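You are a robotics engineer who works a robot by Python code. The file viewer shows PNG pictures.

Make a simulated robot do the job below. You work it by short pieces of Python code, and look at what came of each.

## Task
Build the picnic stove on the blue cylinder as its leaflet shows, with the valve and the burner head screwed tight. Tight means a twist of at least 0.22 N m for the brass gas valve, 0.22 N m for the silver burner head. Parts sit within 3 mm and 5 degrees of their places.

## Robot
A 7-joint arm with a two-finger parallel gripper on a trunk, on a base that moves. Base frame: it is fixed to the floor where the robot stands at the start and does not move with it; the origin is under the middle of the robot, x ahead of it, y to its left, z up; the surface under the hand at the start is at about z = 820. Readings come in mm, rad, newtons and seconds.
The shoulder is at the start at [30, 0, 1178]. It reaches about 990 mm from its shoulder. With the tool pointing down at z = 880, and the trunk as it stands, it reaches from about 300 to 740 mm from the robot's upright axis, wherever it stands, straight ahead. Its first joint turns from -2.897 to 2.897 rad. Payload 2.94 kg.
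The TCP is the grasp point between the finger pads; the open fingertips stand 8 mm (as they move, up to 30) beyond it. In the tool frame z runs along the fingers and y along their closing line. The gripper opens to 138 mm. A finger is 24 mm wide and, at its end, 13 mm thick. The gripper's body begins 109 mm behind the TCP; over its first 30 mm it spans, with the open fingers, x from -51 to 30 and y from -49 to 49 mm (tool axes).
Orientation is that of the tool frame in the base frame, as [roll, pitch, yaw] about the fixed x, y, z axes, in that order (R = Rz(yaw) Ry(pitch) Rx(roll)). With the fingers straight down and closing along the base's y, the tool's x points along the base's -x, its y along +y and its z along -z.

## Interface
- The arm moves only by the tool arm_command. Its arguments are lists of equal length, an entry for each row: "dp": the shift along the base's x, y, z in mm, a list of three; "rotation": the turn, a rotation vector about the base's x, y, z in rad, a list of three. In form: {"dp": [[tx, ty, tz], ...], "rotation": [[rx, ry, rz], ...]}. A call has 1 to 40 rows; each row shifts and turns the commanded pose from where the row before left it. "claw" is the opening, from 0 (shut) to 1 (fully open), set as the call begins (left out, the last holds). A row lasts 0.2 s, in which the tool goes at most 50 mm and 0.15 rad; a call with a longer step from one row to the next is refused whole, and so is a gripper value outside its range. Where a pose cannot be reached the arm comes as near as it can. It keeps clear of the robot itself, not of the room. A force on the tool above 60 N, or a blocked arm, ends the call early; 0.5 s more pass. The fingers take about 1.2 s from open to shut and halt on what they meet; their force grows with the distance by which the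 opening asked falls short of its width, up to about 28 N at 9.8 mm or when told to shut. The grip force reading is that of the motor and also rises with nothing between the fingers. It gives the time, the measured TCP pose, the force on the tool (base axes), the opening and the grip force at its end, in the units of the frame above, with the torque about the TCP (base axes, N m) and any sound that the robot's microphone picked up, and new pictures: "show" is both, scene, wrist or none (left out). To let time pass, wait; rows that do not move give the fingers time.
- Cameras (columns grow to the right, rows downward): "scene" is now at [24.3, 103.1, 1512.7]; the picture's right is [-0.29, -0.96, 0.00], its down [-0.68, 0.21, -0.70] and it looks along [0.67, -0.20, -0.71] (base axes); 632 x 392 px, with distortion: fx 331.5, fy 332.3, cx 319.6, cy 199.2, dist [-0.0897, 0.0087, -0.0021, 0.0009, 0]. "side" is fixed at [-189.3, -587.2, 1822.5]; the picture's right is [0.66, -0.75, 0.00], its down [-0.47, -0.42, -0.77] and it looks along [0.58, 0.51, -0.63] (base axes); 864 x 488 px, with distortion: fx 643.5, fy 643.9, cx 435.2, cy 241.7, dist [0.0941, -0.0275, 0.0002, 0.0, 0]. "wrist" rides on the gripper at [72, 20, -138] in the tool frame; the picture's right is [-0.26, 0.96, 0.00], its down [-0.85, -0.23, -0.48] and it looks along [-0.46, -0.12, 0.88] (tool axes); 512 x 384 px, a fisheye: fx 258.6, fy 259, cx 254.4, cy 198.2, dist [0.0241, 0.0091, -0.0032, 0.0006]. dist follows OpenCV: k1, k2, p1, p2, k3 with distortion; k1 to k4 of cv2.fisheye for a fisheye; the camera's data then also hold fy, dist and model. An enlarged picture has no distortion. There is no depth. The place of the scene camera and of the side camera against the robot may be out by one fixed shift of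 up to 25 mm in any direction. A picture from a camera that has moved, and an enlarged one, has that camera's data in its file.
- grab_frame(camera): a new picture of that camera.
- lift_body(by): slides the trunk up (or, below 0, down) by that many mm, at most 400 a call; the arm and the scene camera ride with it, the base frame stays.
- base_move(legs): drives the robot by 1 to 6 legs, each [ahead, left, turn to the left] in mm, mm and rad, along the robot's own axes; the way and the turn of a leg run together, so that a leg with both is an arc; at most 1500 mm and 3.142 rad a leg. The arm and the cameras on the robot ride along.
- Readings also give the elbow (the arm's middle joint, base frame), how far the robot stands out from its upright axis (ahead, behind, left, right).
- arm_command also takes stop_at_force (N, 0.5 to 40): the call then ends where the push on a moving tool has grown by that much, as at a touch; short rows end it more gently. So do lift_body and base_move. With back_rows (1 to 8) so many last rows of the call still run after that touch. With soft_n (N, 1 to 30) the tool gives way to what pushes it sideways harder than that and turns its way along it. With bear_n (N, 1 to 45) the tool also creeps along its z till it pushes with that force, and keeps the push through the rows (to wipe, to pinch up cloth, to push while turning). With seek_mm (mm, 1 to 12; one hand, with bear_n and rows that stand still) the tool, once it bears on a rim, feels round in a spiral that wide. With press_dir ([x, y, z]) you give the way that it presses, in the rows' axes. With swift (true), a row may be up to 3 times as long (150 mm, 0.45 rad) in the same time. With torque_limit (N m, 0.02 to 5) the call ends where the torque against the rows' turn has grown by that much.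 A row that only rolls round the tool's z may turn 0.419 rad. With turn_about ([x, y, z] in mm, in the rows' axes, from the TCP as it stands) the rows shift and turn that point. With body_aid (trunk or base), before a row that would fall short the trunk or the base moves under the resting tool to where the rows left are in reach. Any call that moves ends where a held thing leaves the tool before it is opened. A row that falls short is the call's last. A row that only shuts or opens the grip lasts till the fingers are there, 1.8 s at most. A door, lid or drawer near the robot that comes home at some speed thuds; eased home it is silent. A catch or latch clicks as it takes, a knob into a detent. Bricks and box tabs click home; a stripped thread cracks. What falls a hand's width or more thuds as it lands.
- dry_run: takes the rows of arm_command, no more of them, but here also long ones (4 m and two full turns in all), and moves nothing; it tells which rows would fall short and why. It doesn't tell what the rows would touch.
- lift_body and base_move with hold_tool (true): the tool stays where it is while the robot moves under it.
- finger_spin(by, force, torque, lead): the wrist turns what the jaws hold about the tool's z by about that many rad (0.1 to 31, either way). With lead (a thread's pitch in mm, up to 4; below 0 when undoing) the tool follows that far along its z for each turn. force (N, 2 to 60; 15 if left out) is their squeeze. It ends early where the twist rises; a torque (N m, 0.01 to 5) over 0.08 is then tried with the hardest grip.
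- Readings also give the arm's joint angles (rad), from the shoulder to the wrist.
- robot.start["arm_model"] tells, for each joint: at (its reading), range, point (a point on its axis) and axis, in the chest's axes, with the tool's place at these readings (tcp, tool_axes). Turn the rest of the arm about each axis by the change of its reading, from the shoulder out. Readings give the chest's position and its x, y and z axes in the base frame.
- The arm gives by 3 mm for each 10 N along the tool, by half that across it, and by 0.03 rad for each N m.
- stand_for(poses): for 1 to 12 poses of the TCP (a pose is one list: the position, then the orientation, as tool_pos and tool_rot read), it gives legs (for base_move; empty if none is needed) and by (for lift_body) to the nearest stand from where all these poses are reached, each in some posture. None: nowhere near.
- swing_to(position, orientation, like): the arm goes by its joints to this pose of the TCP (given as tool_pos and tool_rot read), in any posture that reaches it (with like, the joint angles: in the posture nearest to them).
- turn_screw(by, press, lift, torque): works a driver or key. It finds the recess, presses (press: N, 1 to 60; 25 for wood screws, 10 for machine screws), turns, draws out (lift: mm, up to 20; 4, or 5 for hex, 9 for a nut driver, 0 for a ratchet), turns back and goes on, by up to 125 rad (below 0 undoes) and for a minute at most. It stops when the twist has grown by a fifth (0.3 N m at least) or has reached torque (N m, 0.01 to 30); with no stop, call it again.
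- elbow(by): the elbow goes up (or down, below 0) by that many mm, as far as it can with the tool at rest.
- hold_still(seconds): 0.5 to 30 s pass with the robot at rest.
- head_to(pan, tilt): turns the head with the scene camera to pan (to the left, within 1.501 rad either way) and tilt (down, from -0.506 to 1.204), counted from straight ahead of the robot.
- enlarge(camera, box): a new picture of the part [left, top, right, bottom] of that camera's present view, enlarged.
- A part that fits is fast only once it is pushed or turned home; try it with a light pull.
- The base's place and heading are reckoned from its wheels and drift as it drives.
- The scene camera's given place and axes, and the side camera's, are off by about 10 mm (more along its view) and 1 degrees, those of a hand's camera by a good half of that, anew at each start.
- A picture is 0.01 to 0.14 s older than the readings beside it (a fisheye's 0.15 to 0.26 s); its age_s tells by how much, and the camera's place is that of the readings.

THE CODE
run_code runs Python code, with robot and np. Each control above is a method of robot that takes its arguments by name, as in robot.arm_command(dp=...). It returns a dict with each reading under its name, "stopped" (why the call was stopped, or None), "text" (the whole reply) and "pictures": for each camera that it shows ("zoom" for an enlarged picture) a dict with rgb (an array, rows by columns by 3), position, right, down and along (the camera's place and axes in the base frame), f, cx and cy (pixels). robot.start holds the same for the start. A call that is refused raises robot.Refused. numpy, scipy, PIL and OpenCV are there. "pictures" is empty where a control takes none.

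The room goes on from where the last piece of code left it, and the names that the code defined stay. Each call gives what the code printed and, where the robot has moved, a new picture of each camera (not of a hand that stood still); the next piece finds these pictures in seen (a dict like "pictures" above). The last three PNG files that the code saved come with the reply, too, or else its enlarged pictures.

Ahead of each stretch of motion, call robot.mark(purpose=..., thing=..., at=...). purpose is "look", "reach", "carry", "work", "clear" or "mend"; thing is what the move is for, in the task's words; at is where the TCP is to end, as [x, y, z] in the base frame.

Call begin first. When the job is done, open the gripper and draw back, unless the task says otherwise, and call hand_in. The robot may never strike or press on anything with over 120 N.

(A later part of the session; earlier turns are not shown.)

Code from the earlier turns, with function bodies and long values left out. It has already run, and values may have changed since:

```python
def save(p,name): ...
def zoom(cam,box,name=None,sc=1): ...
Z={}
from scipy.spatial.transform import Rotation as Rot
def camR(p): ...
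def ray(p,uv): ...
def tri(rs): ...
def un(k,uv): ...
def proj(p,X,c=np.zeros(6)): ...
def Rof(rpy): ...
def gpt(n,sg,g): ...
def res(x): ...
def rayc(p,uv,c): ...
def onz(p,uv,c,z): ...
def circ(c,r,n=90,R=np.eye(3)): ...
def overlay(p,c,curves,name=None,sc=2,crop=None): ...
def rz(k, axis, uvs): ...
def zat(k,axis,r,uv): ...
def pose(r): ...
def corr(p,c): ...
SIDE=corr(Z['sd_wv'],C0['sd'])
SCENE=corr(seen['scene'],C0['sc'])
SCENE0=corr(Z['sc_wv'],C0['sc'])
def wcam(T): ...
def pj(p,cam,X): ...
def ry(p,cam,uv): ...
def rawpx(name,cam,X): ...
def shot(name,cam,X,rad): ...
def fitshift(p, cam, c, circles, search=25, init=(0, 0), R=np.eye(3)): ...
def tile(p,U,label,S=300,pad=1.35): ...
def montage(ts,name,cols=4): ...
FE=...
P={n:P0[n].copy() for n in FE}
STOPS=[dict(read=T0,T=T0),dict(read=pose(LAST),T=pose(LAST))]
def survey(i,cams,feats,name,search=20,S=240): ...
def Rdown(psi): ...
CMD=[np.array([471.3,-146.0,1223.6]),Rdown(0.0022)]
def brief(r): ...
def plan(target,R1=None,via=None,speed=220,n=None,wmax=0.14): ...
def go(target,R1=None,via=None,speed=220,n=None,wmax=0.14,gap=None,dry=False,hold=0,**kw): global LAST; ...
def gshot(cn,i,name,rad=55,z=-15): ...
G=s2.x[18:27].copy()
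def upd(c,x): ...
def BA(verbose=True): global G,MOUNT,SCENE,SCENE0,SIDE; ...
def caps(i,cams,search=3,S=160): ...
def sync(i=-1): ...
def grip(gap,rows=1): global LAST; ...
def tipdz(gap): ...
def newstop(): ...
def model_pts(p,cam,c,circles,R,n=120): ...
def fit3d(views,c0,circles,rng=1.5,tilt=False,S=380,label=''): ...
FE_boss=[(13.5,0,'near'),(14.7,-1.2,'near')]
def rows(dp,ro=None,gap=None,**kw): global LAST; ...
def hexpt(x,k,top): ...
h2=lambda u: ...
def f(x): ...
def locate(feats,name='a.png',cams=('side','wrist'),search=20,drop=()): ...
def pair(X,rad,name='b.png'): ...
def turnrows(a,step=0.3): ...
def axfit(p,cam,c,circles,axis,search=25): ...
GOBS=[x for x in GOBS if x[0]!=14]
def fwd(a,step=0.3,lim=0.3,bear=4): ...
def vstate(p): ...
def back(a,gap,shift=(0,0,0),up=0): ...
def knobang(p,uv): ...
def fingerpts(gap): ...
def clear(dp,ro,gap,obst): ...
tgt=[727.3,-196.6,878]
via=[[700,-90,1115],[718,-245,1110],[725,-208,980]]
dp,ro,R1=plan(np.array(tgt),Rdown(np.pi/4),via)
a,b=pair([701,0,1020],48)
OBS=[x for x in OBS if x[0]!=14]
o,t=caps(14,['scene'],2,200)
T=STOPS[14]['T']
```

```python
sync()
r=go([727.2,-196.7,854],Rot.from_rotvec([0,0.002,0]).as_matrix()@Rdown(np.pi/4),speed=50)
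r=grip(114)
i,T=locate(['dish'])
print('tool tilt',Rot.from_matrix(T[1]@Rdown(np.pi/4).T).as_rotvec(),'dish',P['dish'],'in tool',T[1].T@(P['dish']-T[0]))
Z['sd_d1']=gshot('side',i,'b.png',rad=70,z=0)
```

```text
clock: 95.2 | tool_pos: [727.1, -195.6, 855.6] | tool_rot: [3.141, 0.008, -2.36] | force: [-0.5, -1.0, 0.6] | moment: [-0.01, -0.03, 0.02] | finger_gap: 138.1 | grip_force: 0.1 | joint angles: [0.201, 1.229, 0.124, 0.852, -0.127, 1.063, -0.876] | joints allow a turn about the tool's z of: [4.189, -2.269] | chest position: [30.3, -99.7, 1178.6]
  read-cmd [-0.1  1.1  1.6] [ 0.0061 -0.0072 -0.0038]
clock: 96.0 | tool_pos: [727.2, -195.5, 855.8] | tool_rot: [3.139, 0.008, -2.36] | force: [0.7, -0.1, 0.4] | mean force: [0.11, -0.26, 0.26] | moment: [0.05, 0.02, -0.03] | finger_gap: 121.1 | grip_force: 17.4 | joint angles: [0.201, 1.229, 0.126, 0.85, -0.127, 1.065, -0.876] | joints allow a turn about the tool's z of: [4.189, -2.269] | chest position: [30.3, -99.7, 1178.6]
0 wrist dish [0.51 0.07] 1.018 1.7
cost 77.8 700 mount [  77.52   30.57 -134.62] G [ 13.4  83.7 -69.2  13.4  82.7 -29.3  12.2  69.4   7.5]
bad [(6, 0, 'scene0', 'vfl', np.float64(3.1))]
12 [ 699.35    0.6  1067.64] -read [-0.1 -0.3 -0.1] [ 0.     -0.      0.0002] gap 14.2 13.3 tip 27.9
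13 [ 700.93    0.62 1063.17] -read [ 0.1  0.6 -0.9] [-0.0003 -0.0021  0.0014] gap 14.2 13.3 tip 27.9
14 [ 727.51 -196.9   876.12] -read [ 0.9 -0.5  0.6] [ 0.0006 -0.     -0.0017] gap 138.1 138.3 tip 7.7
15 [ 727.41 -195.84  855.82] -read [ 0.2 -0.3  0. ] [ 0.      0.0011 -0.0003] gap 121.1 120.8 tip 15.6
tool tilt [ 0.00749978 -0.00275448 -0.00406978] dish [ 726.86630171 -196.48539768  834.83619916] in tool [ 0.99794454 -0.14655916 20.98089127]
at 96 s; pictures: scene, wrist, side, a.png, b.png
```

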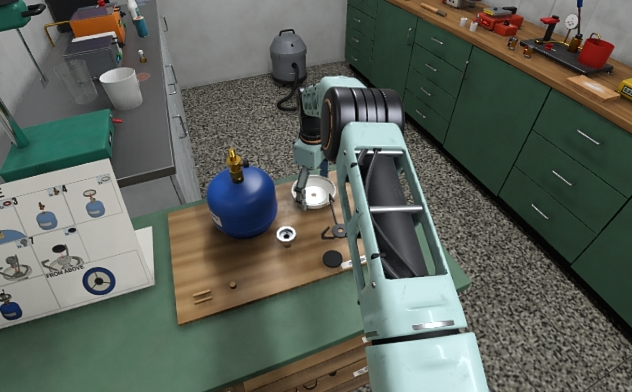

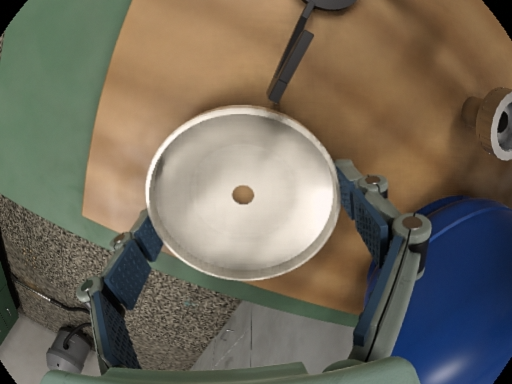

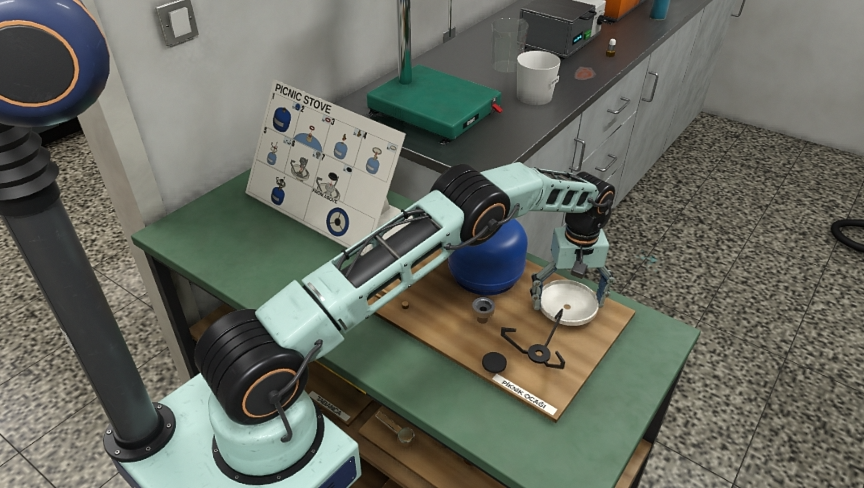

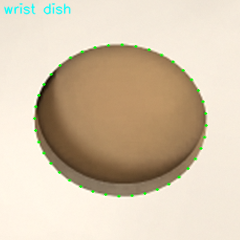

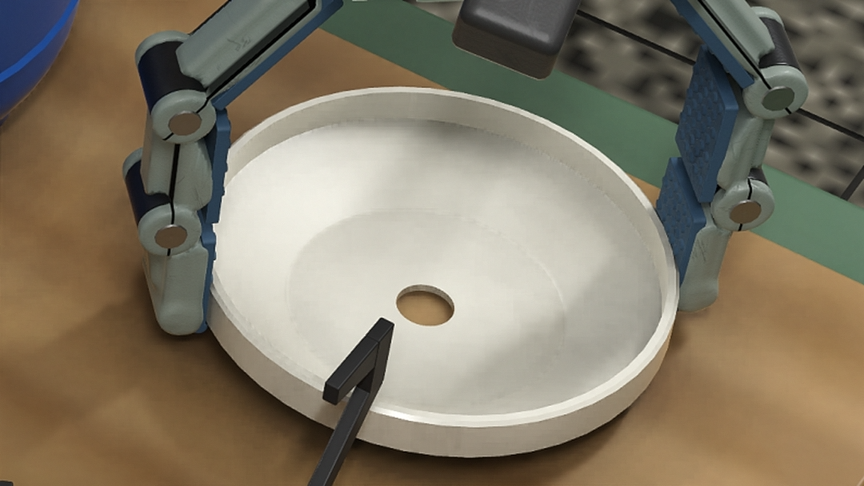

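```python
DB=T[1].T@(P['dish']-T[0]); RD=T[1].copy()
def clear(dp,ro,gap,obst,extra=None):
    p,R=CMD[0].copy(),CMD[1].copy(); F=fingerpts(gap); m={k:1e9 for k in obst}
    if extra is not None: F=np.vstack([F,extra])
    for d,w in zip(dp,ro):
        for _ in range(3):
            p=p+np.array(d)/3; R=Rot.from_rotvec(np.array(w)/3).as_matrix()@R; X=p+F@R.T
            for k,(cx,cy,r_,zt) in obst.items():
                if k=='valve' and np.hypot(p[0]-cx,p[1]-cy)<15: continue
                a=np.maximum(np.hypot(X[:,0]-cx,X[:,1]-cy)-r_,0); b=np.maximum(X[:,2]-zt,0); m[k]=min(m[k],float(round(np.hypot(a,b).min(),1)))
    print(m); return min(m.values())
sync()
AX=np.array([700.9,-0.05]); tgt=np.r_[AX-(RD@DB)[:2],1084.5]; via=[[731,-194,1020],[700,-205,1190],[700,-15,1140]]
dp,ro,_=plan(tgt,RD,via)
ex=np.vstack([circ([1,0,11],62,40),circ([1,0,23.5],35,30),circ([1,0,23.5],20,20)])
m=clear(dp,ro,121,{'cyl':(701,0,90,968),'valve':(701,0,8,1056),'knob':(699,-25,14,1023),'tip':(655,-219,2.5,898)},ex)
d=robot.dry_run(dp=dp,rotation=ro)['text']; print(d)
if m>7 and 'every row' in d:
    robot.mark(purpose='carry',thing='white dish',at=[701,0,1051])
    r=go(tgt,RD,via,hold=2)
    i,T=locate([])
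    Z['sd_d2']=gshot('side',i,'a.png',rad=70,z=20); Z['wr_d2']=gshot('wrist',i,'b.png',rad=20,z=23); Z['sc_d2']=gshot('scene',i,'c.png',rad=65,z=20)
```

```text
{'cyl': 36.8, 'valve': 28.4, 'knob': 37.7, 'tip': 10.8}
every row is in reach
clock: 99.0 | tool_pos: [700.4, 1.6, 1082.9] | tool_rot: [3.141, 0.008, -2.36] | force: [-0.6, 0.6, -1.0] | mean force: [0.14, -0.14, -1.61] | moment: [0.02, -0.03, -0.02] | finger_gap: 121.1 | grip_force: 17.4 | joint angles: [-0.082, 0.867, 0.155, 0.892, -0.115, 1.384, -0.576] | joints allow a turn about the tool's z of: [3.84, -2.618] | chest position: [30.4, -99.7, 1178.6]
  read-cmd [-1.   1.  -1.6] [-0.0014 -0.0025  0.0003]
cost 78.9 730 mount [  77.45   30.55 -134.57] G [ 13.4  83.7 -69.2  13.4  82.7 -29.2  12.2  69.4   7.5]
bad [(6, 0, 'scene0', 'vfl', np.float64(3.0))]
13 [ 700.87    0.64 1063.11] -read [ 0.1  0.6 -1. ] [-0.0003 -0.0021  0.0014] gap 14.2 13.3 tip 27.9
14 [ 727.43 -196.85  876.11] -read [ 0.8 -0.4  0.6] [ 0.0006 -0.0002 -0.0018] gap 138.1 138.3 tip 7.7
15 [ 727.34 -195.78  855.81] -read [ 0.1 -0.3  0. ] [-0.      0.001  -0.0003] gap 121.1 120.8 tip 15.6
16 [ 701.06    1.39 1083.34] -read [ 0.7 -0.2  0.4] [-0.0004  0.0006  0.0002] gap 121.1 120.6 tip 15.7
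at 99 s; pictures: scene, wrist, side, a.png, b.png, c.png
```

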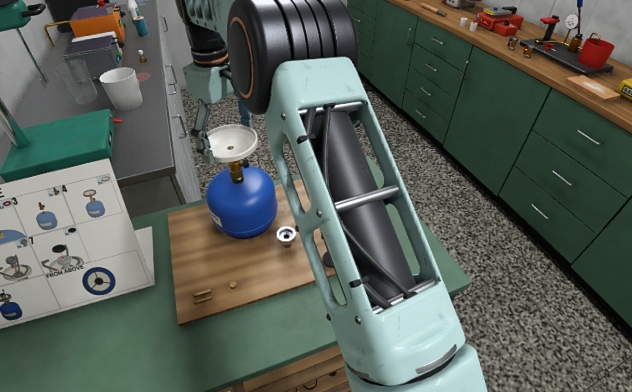

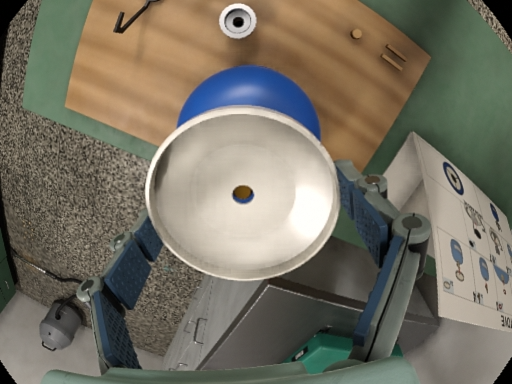

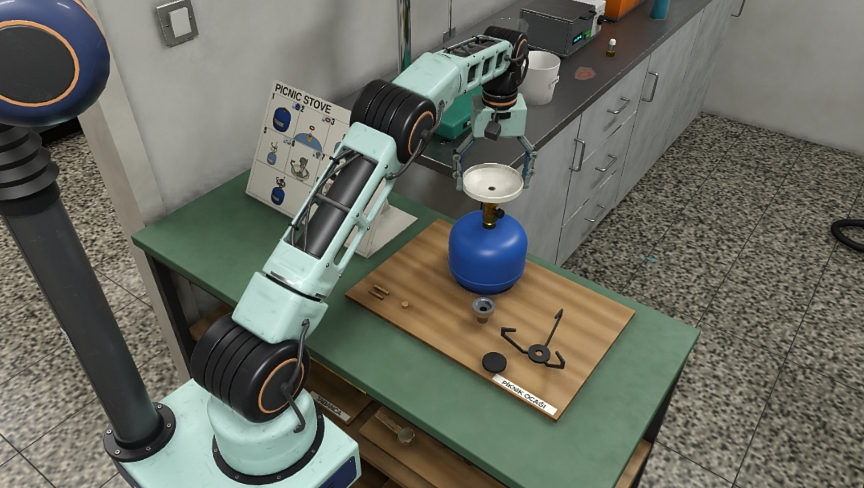

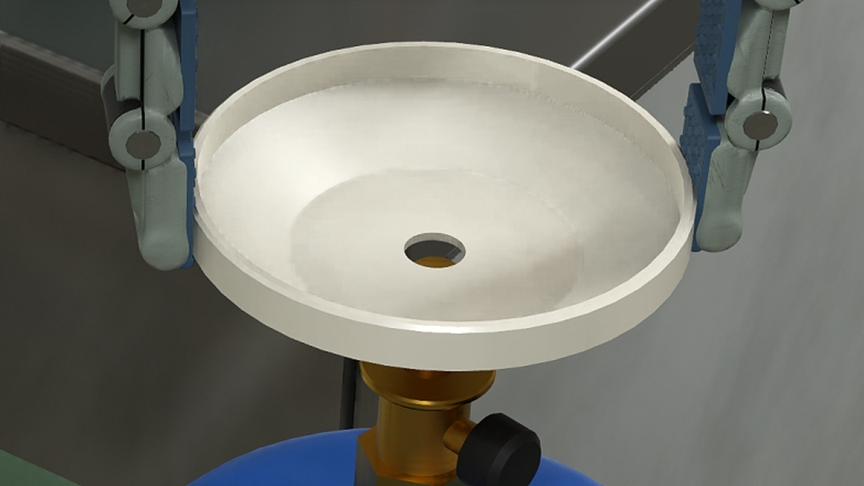

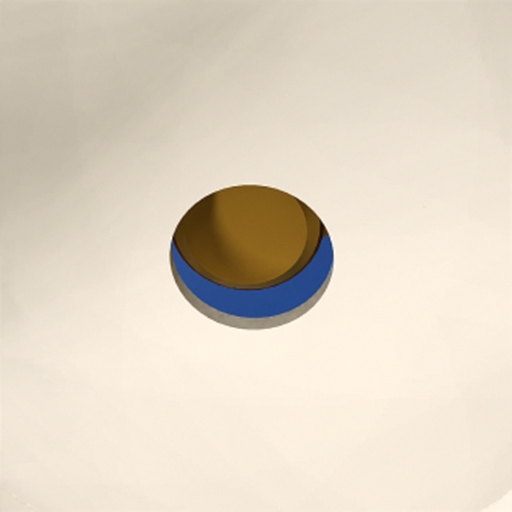

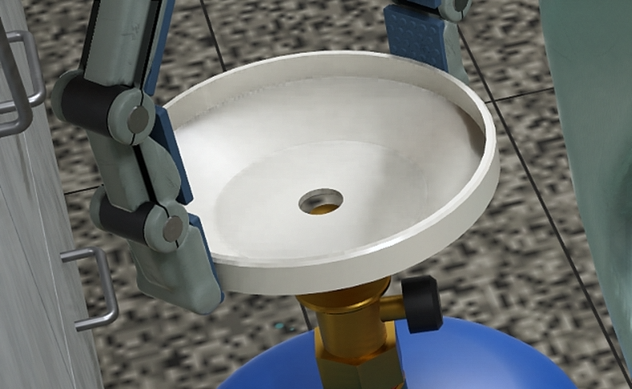

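```python
new=survey(i,['wrist'],['burner'],'a.png'); OBS+=new; BA(False); T=STOPS[i]['T']
V=[(Z['sd_d2'],SIDE),(Z['wr_d2'],wcam(T)),(Z['sc_d2'],SCENE)]
ch,_,t1=fit3d(V,T[0]+T[1]@DB,FE['dish'],label='hole',S=280); print('hole in tool',T[1].T@(ch-T[0]),'pred',T[0]+T[1]@DB)
VT=np.r_[AX,1056.1]
def stemfix(p,T,circles=[(5.7,0,'far'),(7.2,-1.4,'far')]):
    u,kk,sc_,U=fitshift(p,wcam(T),VT,circles,20); o_,d_=ry(p,wcam(T),u); X=o_+d_*(VT[2]-o_[2])/d_[2]; print('stem by wrist',X.round(2),round(kk,3)); return X,tile(p,U,'stem',280)
X,t2=stemfix(Z['wr_d2'],T); montage(t1+[t2],'a.png',4)
print('hole-stem',T[0]+T[1]@DB-X)
```

```text
0 wrist burner [0.27 0.28] 1.012 1.34
cost 79.2 732 mount [  77.44   30.57 -134.57] G [ 13.4  83.7 -69.2  13.4  82.7 -29.2  12.2  69.4   7.5]
bad [(6, 0, 'scene0', 'vfl', np.float64(3.1))]
13 [ 700.87    0.64 1063.11] -read [ 0.1  0.6 -1. ] [-0.0002 -0.0021  0.0013] gap 14.2 13.3 tip 27.9
14 [ 727.43 -196.85  876.12] -read [ 0.8 -0.4  0.6] [ 0.0006 -0.0002 -0.0018] gap 138.1 138.3 tip 7.7
15 [ 727.36 -195.77  855.81] -read [ 0.2 -0.3  0. ] [ 0.      0.0009 -0.0003] gap 121.1 120.8 tip 15.6
16 [ 701.03    1.33 1083.35] -read [ 0.6 -0.3  0.5] [-0.0012  0.0008  0.0004] gap 121.1 120.6 tip 15.7
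hole centre [ 700.72    0.72 1061.79] tilt [] score 1.48
hole in tool [ 0.79265522 -0.2213448  21.55807011] pred [ 700.51415089    0.62742641 1062.36591141]
stem by wrist [ 701.11    0.02 1056.1 ] 1.024
hole-stem [-0.6003184   0.60308476  6.26591141]
at 99 s; pictures: a.png
```

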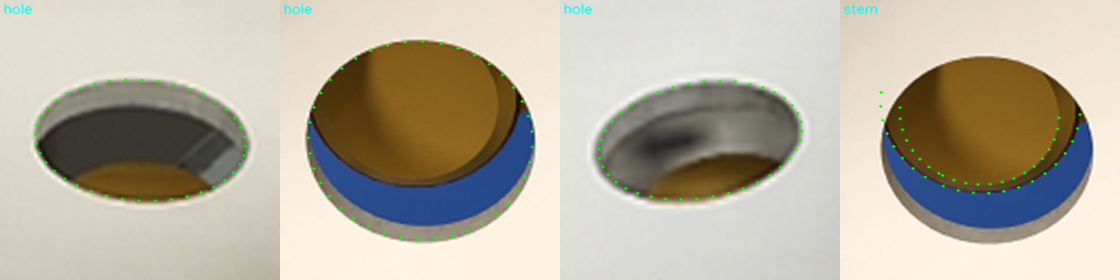

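```python
DB=np.array([0.8,-0.2,21.4]); sync()
r=rows([[0.6,-0.6,-1],[0,0,-1.2],[0,0,-1.2],[0,0,-1.2],[0,0,-1.4],[0,0,-2]]+[[0,0,-3]]*7+[[0,0,-2],[0,0,-1.5]]+[[0,0,-1]]*4,stop_at_force=5)
i,T=locate(['burner'])
print('hole',T[0]+T[1]@DB,'tilt',Rot.from_matrix(T[1]@RD.T).as_rotvec())
Z['sd_d3']=gshot('side',i,'a.png',rad=70,z=20); Z['wr_d3']=gshot('wrist',i,'b.png',rad=25,z=15)
```

```text
STOPPED stopped in row 19: the force on the tool changed by as much as was asked; the commanded pose now lies on the row's line, as far along as the tool got
clock: 103.2 | tool_pos: [701.2, 0.1, 1054.8] | tool_rot: [3.139, 0.01, -2.36] | force: [-0.7, 1.9, 0.2] | moment: [0.1, -0.01, -0.01] | finger_gap: 121.1 | grip_force: 17.8 | joint angles: [-0.075, 0.885, 0.154, 0.948, -0.115, 1.309, -0.576] | joints allow a turn about the tool's z of: [3.84, -2.618] | chest position: [30.3, -99.5, 1178.5] | stopped in row 19: the force on the tool changed by as much as was asked; the commanded pose now lies on the row's line, as far along as the tool got
0 wrist burner [ 0.59 -0.97] 1.022 1.31
cost 83.0 764 mount [  77.47   30.57 -134.54] G [ 13.4  83.7 -69.2  13.4  82.7 -29.2  12.2  69.4   7.5]
bad [(6, 0, 'scene0', 'vfl', np.float64(3.1))]
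14 [ 727.45 -196.85  876.19] -read [ 0.9 -0.5  0.7] [ 0.0006 -0.0002 -0.0019] gap 138.1 138.3 tip 7.7
15 [ 727.38 -195.77  855.87] -read [ 0.2 -0.3  0.1] [ 0.0001  0.0009 -0.0003] gap 121.1 120.8 tip 15.6
16 [ 701.      1.31 1083.5 ] -read [ 0.6 -0.3  0.6] [-0.0011  0.001   0.0002] gap 121.1 120.6 tip 15.7
17 [ 701.32    0.05 1052.98] -read [ 0.1 -0.1 -1.8] [-0.0009 -0.0018  0.0012] gap 121.1 120.7 tip 15.8
hole [ 701.0403409    -0.49094887 1031.56782636] tilt [ 0.0004433  -0.0042683   0.00150251]
at 103 s; pictures: scene, wrist, side, a.png, b.png
```

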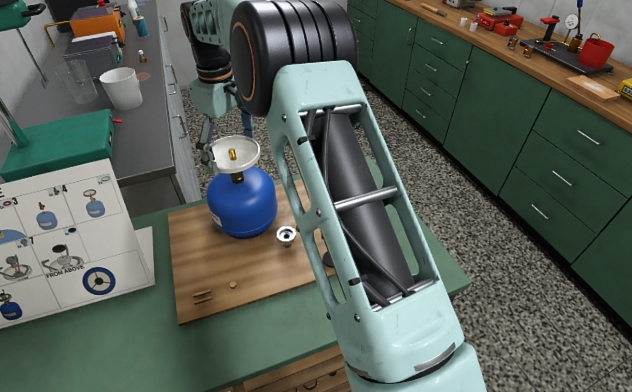

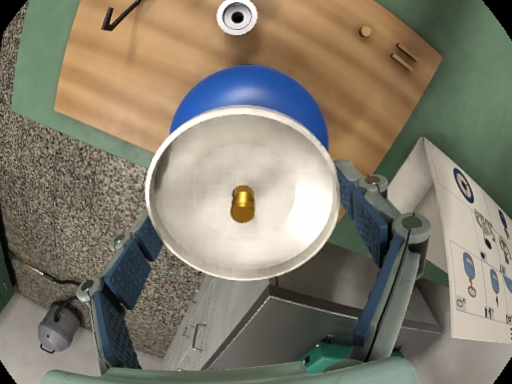

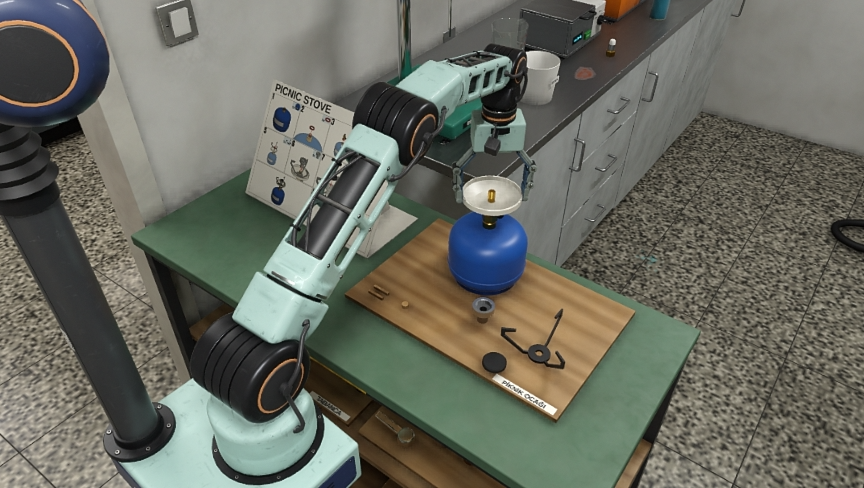

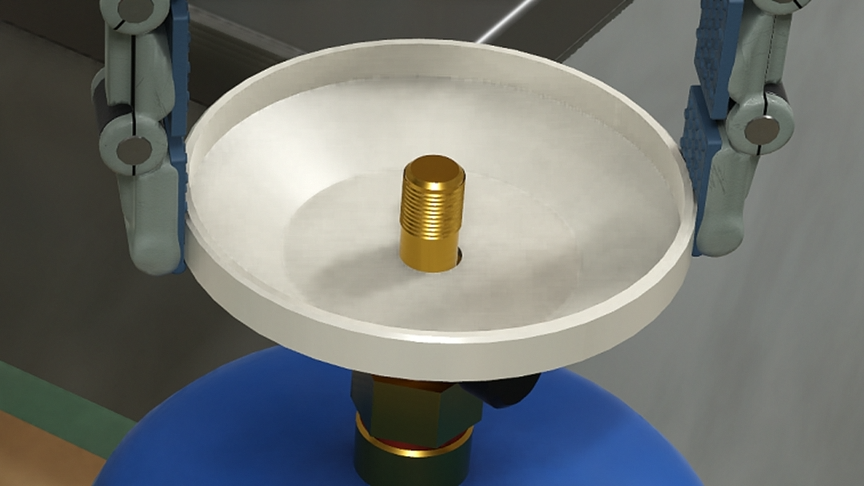

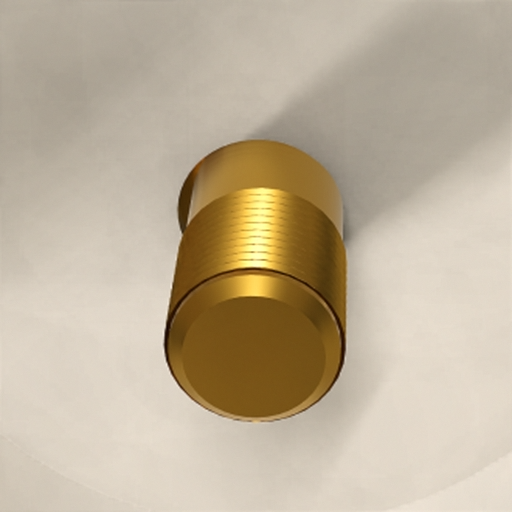

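```python
robot.mark(purpose='clear',thing='white dish',at=[701,0,1090])
r=grip(138)
angs=[np.degrees(np.arctan2(*(P[n]-P['rest'])[[1,0]]))%120 for n in ['tip1','tip2','tip3']]; print(angs,P['rest'])
A0=np.radians(np.mean(angs)); PSR=A0+np.pi/3; RR_=Rdown(PSR)
GR=P['rest']+RR_@[4,0,0]
sync(); CMD[1]=Rot.from_rotvec([0,0.002,0]).as_matrix()@CMD[1]
r=go([697,-8,1092],via=[[701,0,1075]],n=3)
robot.mark(purpose='reach',thing='black pot rest',at=[float(GR[0]),float(GR[1]),862])
tgt=[GR[0],GR[1],875]; via=[[670,-60,1150],[GR[0],GR[1]-10,1130],[GR[0],GR[1],1010]]
dp,ro,_=plan(np.array(tgt),RR_,via)
ob={'cyl':(701,0,90,968),'dish':(701,0,62,1052)}
for k in range(3):
    for rr in (50,63,77): ob['a%d%d'%(k,rr)]=(P['rest'][0]+rr*np.cos(A0+k*2*np.pi/3),P['rest'][1]+rr*np.sin(A0+k*2*np.pi/3),3,898)
m=clear(dp,ro,54,ob)
if m>7:
    r=go(tgt,RR_,via,gap=54,hold=2)
    i,T=locate(['rest','cap'])
    print('tool tilt',Rot.from_matrix(T[1]@RR_.T).as_rotvec(),'rest',P['rest'],'in tool',T[1].T@(P['rest']-T[0]))
    Z['sd_r1']=gshot('side',i,'c.png',rad=60,z=20); a,b=pair([701,0,1030],70)
```

```text
clock: 104.2 | tool_pos: [701.2, -1.1, 1052.1] | tool_rot: [-3.138, 0.002, -2.359] | force: [0.1, 0.3, -0.5] | mean force: [0.36, 1.1, 0.32] | moment: [0.01, -0.03, 0.0] | finger_gap: 137.9 | grip_force: 0.1 | joint angles: [-0.08, 0.887, 0.15, 0.944, -0.122, 1.316, -0.574] | joints allow a turn about the tool's z of: [3.84, -2.618] | chest position: [30.3, -99.7, 1178.6]
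[np.float64(3.5180307072173553), np.float64(3.3197607704182843), np.float64(3.6794034003928573)] [ 580.38912953 -223.23594027  837.26412449]
clock: 105.3 | tool_pos: [695.7, -7.9, 1092.3] | tool_rot: [-3.139, 0.002, -2.359] | force: [-0.3, -1.2, 0.4] | moment: [-0.01, -0.03, -0.02] | finger_gap: 137.9 | grip_force: 0.0 | joint angles: [-0.07, 0.843, 0.152, 0.911, -0.117, 1.393, -0.586] | joints allow a turn about the tool's z of: [3.84, -2.618] | chest position: [30.4, -99.7, 1178.5]
  read-cmd [-1.3  0.1  0.3] [-0.0084  0.0018 -0.0003]
{'cyl': 97.5, 'dish': 13.5, 'a050': 12.8, 'a063': 19.3, 'a077': 30.0, 'a150': 11.7, 'a163': 18.6, 'a177': 29.4, 'a250': 38.5, 'a263': 49.1, 'a277': 61.5}
clock: 108.2 | tool_pos: [577.6, -227.6, 873.7] | tool_rot: [-3.138, 0.0, -2.03] | force: [-0.1, -0.1, 0.0] | mean force: [-0.44, -0.02, -0.37] | moment: [-0.01, 0.0, 0.02] | finger_gap: 54.2 | grip_force: 0.0 | joint angles: [0.354, 0.826, 0.148, 1.648, -0.178, 0.679, -1.223] | joints allow a turn about the tool's z of: [5.061, -2.443] | chest position: [30.3, -99.7, 1178.6]
  read-cmd [-1.  -0.8 -1.3] [-0.0016 -0.0032  0.0032]
0 wrist rest [-0.15 -0.4 ] 1.003 0.87
1 wrist cap [-1.17 -0.99] 0.99 1.34
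cost 138.0 798 mount [  77.51   30.57 -134.57] G [ 13.4  83.8 -69.2  13.4  82.7 -29.2  12.2  69.4   7.5]
bad [(6, 0, 'scene0', 'vfl', np.float64(3.2)), (202, 18, 'side', 'K', np.float64(19.7))]
15 [ 727.42 -195.8   855.81] -read [ 0.2 -0.3  0. ] [ 0.0001  0.001  -0.0001] gap 121.1 120.8 tip 15.6
16 [ 701.02    1.31 1083.45] -read [ 0.6 -0.3  0.6] [-0.0011  0.001   0.0004] gap 121.1 120.6 tip 15.7
17 [ 701.34    0.05 1052.92] -read [ 0.1 -0.1 -1.9] [-0.001  -0.0017  0.0014] gap 121.1 120.6 tip 15.8
18 [ 577.49 -227.45  874.33] -read [-0.1  0.2  0.6] [ 0.0017  0.0002 -0.0013] gap 54.2 54.7 tip 28.9
tool tilt [ 0.00006801 -0.00304753  0.00194672] rest [ 580.35916099 -223.265361    837.24403279] in tool [-4.96601841 -0.60902737 37.09277888]
at 108 s; pictures: scene, wrist, side, a.png, c.png, b.png
```

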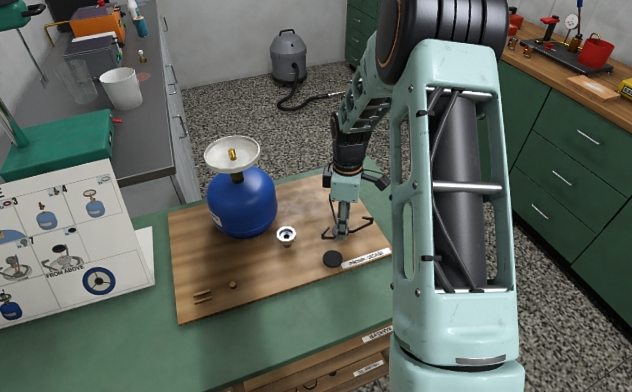

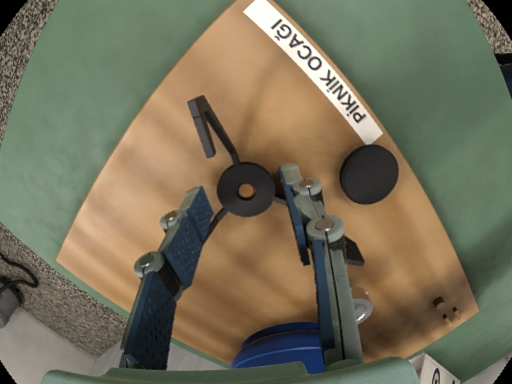

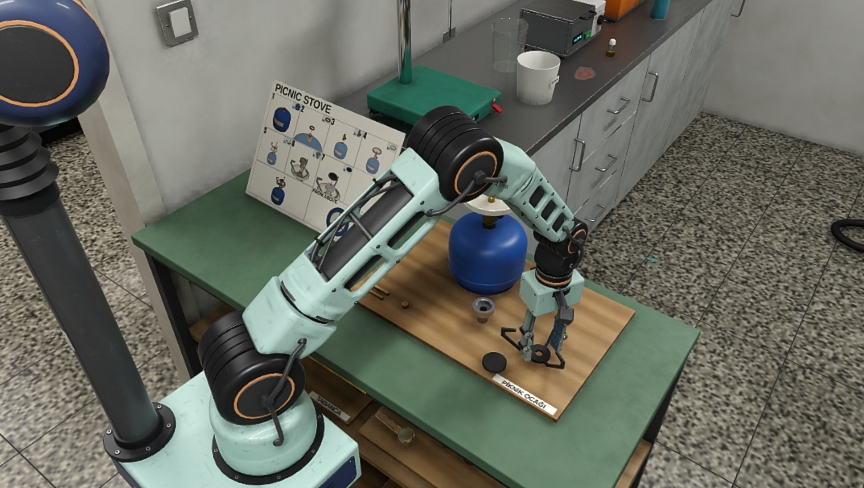

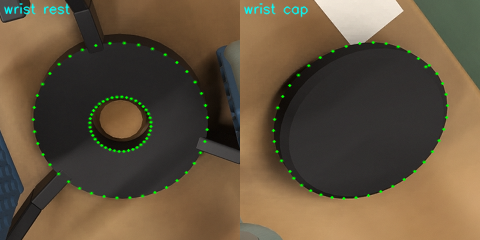

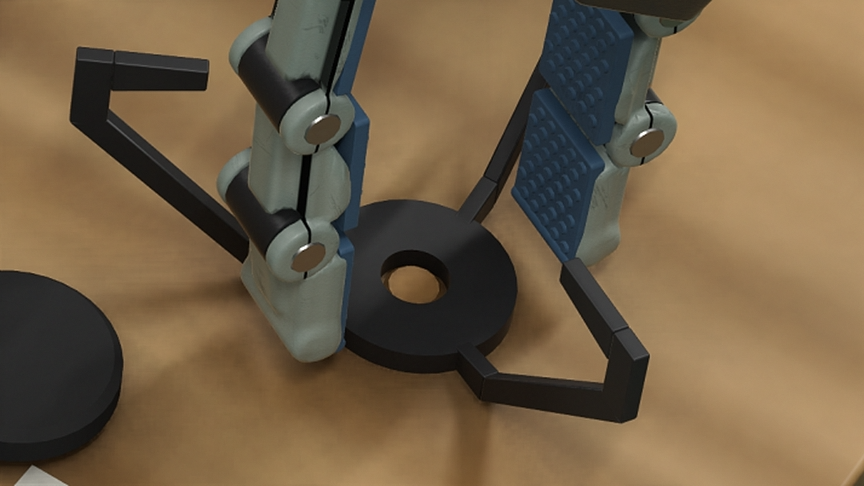

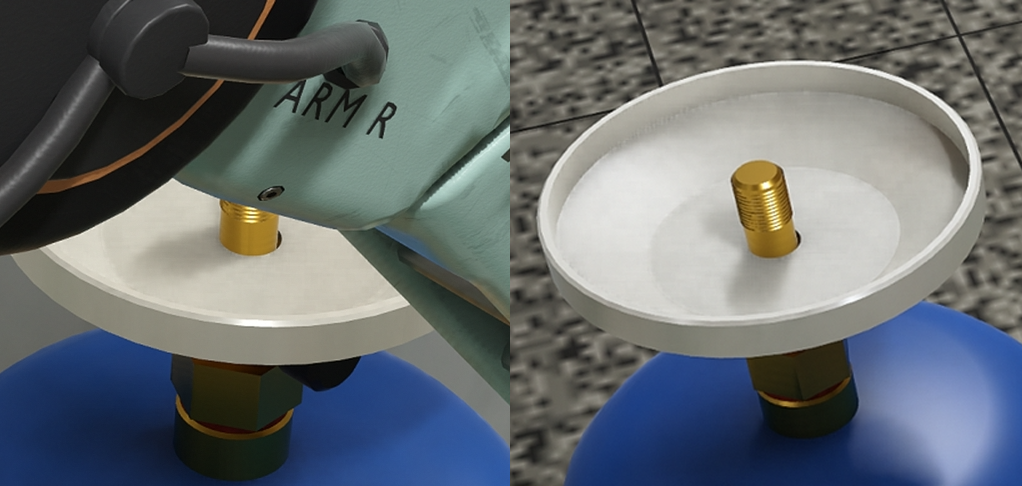

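```python
def prune():
    global GOBS
    keep=[]
    for g_ in GOBS:
        i_,cn,p,n,sg,u=g_; T_=STOPS[i_]['T']; ff=STOPS[i_]['f']; cam={'wrist':wcam(T_),'scene':SCENE,'side':SIDE,'scene0':SCENE0}[cn]
        X=T_[0]+T_[1]@(gpt(n,sg,G)+[0,sg*ff[0],ff[1]]); o_,d_=ry(p,cam,u)
        if np.linalg.norm(np.cross(X-o_,d_))<1.0 or n not in 'KD': keep.append(g_)
    ch=len(keep)!=len(GOBS); GOBS=keep
    if ch: BA(False)
prune(); T=STOPS[-1]['T']
RIM=[(60.7,0,'far'),(60.7,-9.7,'near')]
c0_,R0_,t0=fit3d([(Z['sd_dp'],SIDE),(Z['sc_dp'],SCENE0)],P['dish']+[0,0,20],RIM,tilt=True,label='rim on board',S=280)
c1_,R1_,t1=fit3d([(a,SIDE),(b,SCENE)],np.array([701,-0.7,1050.3]),RIM,tilt=True,label='rim now',S=280); montage(t0+t1,'a.png',4)
print('floor z now',c1_[2]-(c0_[2]-P['dish'][2]))
sync()
g_=P['rest']+RR_@[4.3,0,0]
r=go([g_[0],g_[1],862.2],RR_,speed=20,stop_at_force=5)
i,T=locate(['rest','cap'],'b.png'); prune(); T=STOPS[-1]['T']
print('tool tilt',Rot.from_matrix(T[1]@RR_.T).as_rotvec(),'in tool',T[1].T@(P['rest']-T[0]))
```

```text
cost 87.8 796 mount [  77.49   30.56 -134.56] G [ 13.4  83.7 -69.2  13.4  82.7 -29.2  12.2  69.4   7.5]
bad [(6, 0, 'scene0', 'vfl', np.float64(3.1))]
15 [ 727.41 -195.81  855.84] -read [ 0.2 -0.3  0. ] [ 0.      0.001  -0.0001] gap 121.1 120.8 tip 15.6
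16 [ 701.01    1.3  1083.5 ] -read [ 0.6 -0.3  0.6] [-0.0012  0.001   0.0004] gap 121.1 120.6 tip 15.7
17 [ 701.32    0.04 1052.97] -read [ 0.1 -0.1 -1.8] [-0.001  -0.0017  0.0013] gap 121.1 120.6 tip 15.8
18 [ 577.58 -227.34  873.95] -read [-0.   0.3  0.3] [ 0.0018 -0.0008 -0.0025] gap 54.2 54.5 tip 28.8
rim on board centre [ 726.83 -195.34  853.6 ] tilt [ 0.009 -0.039] score 1.33
rim now centre [ 701.33   -2.23 1048.86] tilt [-0.032 -0.014] score 0.75
floor z now 1029.9421540129274
clock: 109.4 | tool_pos: [579.7, -227.9, 862.7] | tool_rot: [3.14, -0.009, -2.03] | force: [-0.3, 0.0, 0.5] | moment: [-0.02, 0.01, 0.0] | finger_gap: 54.2 | grip_force: 0.0 | joint angles: [0.342, 0.857, 0.141, 1.627, -0.185, 0.677, -1.213] | joints allow a turn about the tool's z of: [5.061, -2.443] | chest position: [30.3, -99.9, 1178.6]
  read-cmd [ 1.2 -0.8  0.5] [-0.0074  0.0054  0.0032]
0 wrist rest [-0.74 -1.93] 1.007 0.83
1 wrist cap [-0.85 -1.83] 0.997 1.3
cost 118.3 830 mount [  77.49   30.58 -134.6 ] G [ 13.4  83.7 -69.2  13.4  82.7 -29.2  12.2  69.4   7.5]
bad [(6, 0, 'scene0', 'vfl', np.float64(3.1)), (75, 19, 'wrist', 'rest', np.float64(4.3)), (210, 19, 'side', 'K', np.float64(9.5))]
16 [ 700.98    1.28 1083.55] -read [ 0.6 -0.3  0.6] [-0.0014  0.0011  0.0005] gap 121.1 120.6 tip 15.7
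17 [ 701.29   -0.   1053.01] -read [ 0.1 -0.1 -1.8] [-0.0013 -0.0017  0.0015] gap 121.1 120.6 tip 15.8
18 [ 577.63 -227.52  873.87] -read [0.  0.1 0.2] [ 0.0004 -0.0006 -0.0025] gap 54.2 54.4 tip 28.8
19 [ 580.16 -226.75  862.49] -read [ 0.5  1.1 -0.2] [ 0.0051 -0.001  -0.0034] gap 54.2 54.4 tip 29.0
cost 100.5 828 mount [  77.5    30.58 -134.62] G [ 13.4  83.8 -69.2  13.4  82.7 -29.2  12.2  69.4   7.5]
bad [(6, 0, 'scene0', 'vfl', np.float64(3.1)), (75, 19, 'wrist', 'rest', np.float64(4.1))]
16 [ 700.99    1.28 1083.52] -read [ 0.6 -0.3  0.6] [-0.0014  0.0011  0.0005] gap 121.1 120.6 tip 15.7
17 [ 701.3     0.   1052.98] -read [ 0.1 -0.1 -1.8] [-0.0012 -0.0017  0.0015] gap 121.1 120.6 tip 15.8
18 [ 577.6  -227.52  873.84] -read [0.  0.1 0.1] [ 0.0004 -0.0006 -0.0025] gap 54.2 54.4 tip 28.8
19 [ 580.13 -226.8   862.7 ] -read [ 0.4  1.1 -0. ] [ 0.0037 -0.0003 -0.0017] gap 54.2 54.5 tip 29.1
tool tilt [-0.00369314  0.00514399  0.00151389] in tool [-3.15042276  1.15398655 25.56529504]
at 109 s; pictures: scene, wrist, side, a.png, b.png
```

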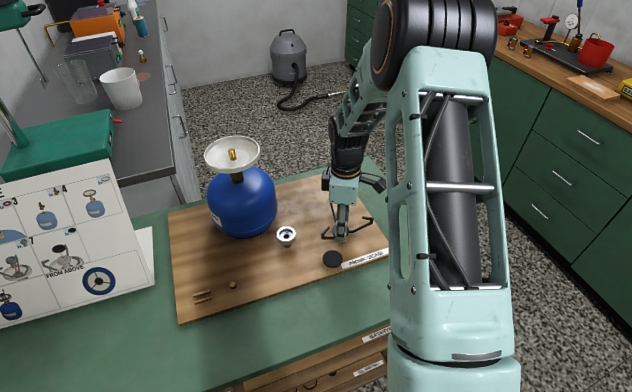

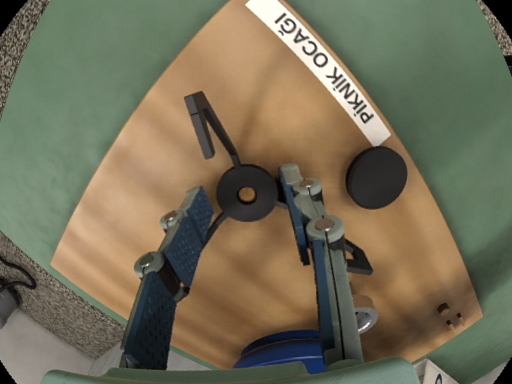

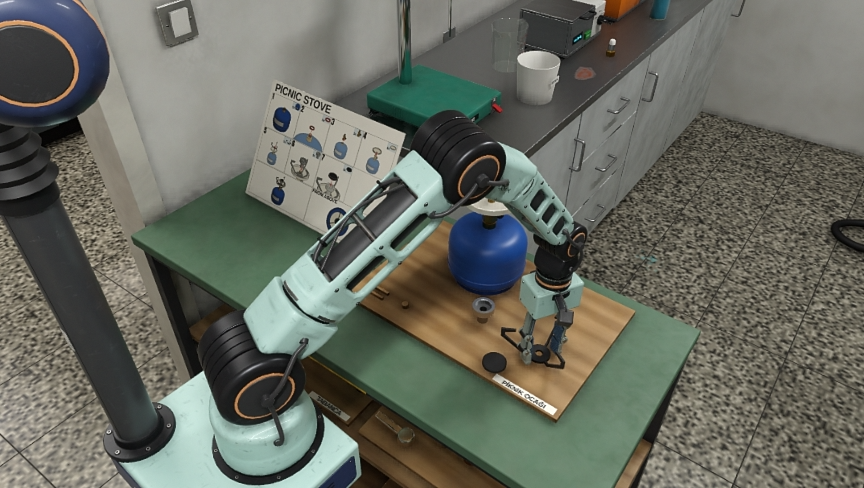

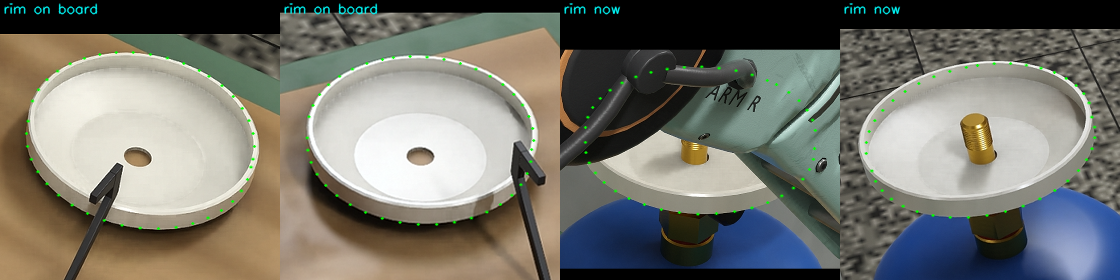

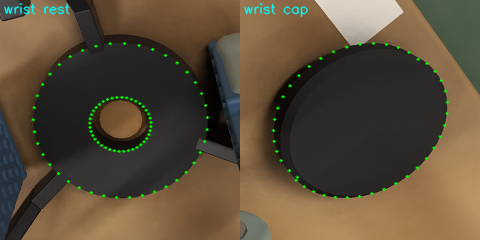

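```python
OBS=[x for x in OBS if x[0]!=19]; BA(False); sync()
r=rows([list(RR_@[0.4,0.6,0.4])],gap=30)
r=grip(30)
i,T=locate([]); prune(); T=STOPS[-1]['T']
Z['sd_r2']=gshot('side',i,'a.png',rad=45,z=25); Z['wr_r2']=gshot('wrist',i,'b.png',rad=35,z=25)
FE['rest']=[(21.75,0,'far'),(21.75,-5,'near'),(7.65,0,'near'),(7.65,-5,'far'),(21.75,0,'near')]
ch,Rh,t1=fit3d([(Z['sd_r2'],SIDE),(Z['wr_r2'],wcam(T))],P['rest'],FE['rest'],tilt=True,label='hub',S=300); montage(t1,'c.png',2); print('in tool',T[1].T@(ch-T[0]))
```

```text
cost 89.3 824 mount [  77.49   30.58 -134.61] G [ 13.4  83.8 -69.2  13.4  82.7 -29.2  12.2  69.4   7.5]
bad [(6, 0, 'scene0', 'vfl', np.float64(3.1))]
16 [ 701.04    1.28 1083.5 ] -read [ 0.6 -0.3  0.6] [-0.0011  0.0009  0.0004] gap 121.1 120.6 tip 15.7
17 [ 701.35    0.02 1052.96] -read [ 0.2 -0.1 -1.8] [-0.001  -0.0019  0.0014] gap 121.1 120.6 tip 15.8
18 [ 577.61 -227.46  873.89] -read [0.  0.1 0.2] [ 0.002  -0.0009 -0.0024] gap 54.2 54.5 tip 28.8
19 [ 579.57 -227.21  862.94] -read [-0.1  0.7  0.2] [-0.0016  0.0011 -0.0013] gap 54.2 54.4 tip 28.9
clock: 110.1 | tool_pos: [579.5, -225.9, 863.3] | tool_rot: [3.14, -0.009, -2.03] | force: [-0.2, -0.3, 0.7] | moment: [-0.01, -0.03, 0.04] | finger_gap: 44.1 | grip_force: 27.6 | joint angles: [0.342, 0.853, 0.141, 1.63, -0.185, 0.674, -1.213] | joints allow a turn about the tool's z of: [5.061, -2.443] | chest position: [30.3, -99.7, 1178.6]
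clock: 110.4 | tool_pos: [579.5, -225.9, 863.3] | tool_rot: [3.14, -0.01, -2.03] | force: [0.2, -0.4, -0.2] | mean force: [0.49, -0.45, -0.28] | moment: [-0.02, -0.03, 0.02] | finger_gap: 44.1 | grip_force: 27.6 | joint angles: [0.342, 0.853, 0.141, 1.63, -0.185, 0.674, -1.211] | joints allow a turn about the tool's z of: [5.061, -2.443] | chest position: [30.3, -99.7, 1178.6]
cost 105.2 854 mount [  77.47   30.56 -134.56] G [ 13.4  83.7 -69.2  13.4  82.7 -29.2  12.2  69.4   7.5]
bad [(6, 0, 'scene0', 'vfl', np.float64(3.1)), (214, 20, 'side', 'K', np.float64(7.6))]
17 [ 701.34    0.05 1052.98] -read [ 0.1 -0.  -1.8] [-0.0011 -0.0019  0.0016] gap 121.1 120.6 tip 15.8
18 [ 577.7  -227.38  874.  ] -read [0.1 0.2 0.3] [ 0.0019 -0.0009 -0.0023] gap 54.2 54.5 tip 28.8
19 [ 579.66 -227.13  863.05] -read [-0.   0.8  0.4] [-0.0017  0.0011 -0.0012] gap 54.2 54.4 tip 28.9
20 [ 579.1  -226.41  862.68] -read [-0.4 -0.5 -0.6] [ 0.002   0.0005 -0.0037] gap 44.1 43.5 tip 29.3
cost 90.8 852 mount [  77.46   30.57 -134.58] G [ 13.4  83.7 -69.2  13.4  82.7 -29.2  12.2  69.4   7.5]
bad [(6, 0, 'scene0', 'vfl', np.float64(3.1))]
17 [ 701.36    0.04 1052.97] -read [ 0.2 -0.1 -1.8] [-0.001  -0.0019  0.0015] gap 121.1 120.6 tip 15.8
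18 [ 577.67 -227.37  873.97] -read [0.1 0.2 0.3] [ 0.002  -0.001  -0.0023] gap 54.2 54.5 tip 28.8
19 [ 579.63 -227.12  863.02] -read [-0.1  0.8  0.3] [-0.0016  0.0011 -0.0012] gap 54.2 54.4 tip 28.9
20 [ 579.01 -226.38  862.8 ] -read [-0.5 -0.5 -0.5] [-0.001   0.0006 -0.0008] gap 44.1 43.5 tip 29.3
hub centre [ 580.23 -223.76  837.77] tilt [0.009 0.001] score 0.61
in tool [-3.16879952  0.03418973 24.99058761]
at 110 s; pictures: scene, wrist, side, a.png, b.png, c.png
```

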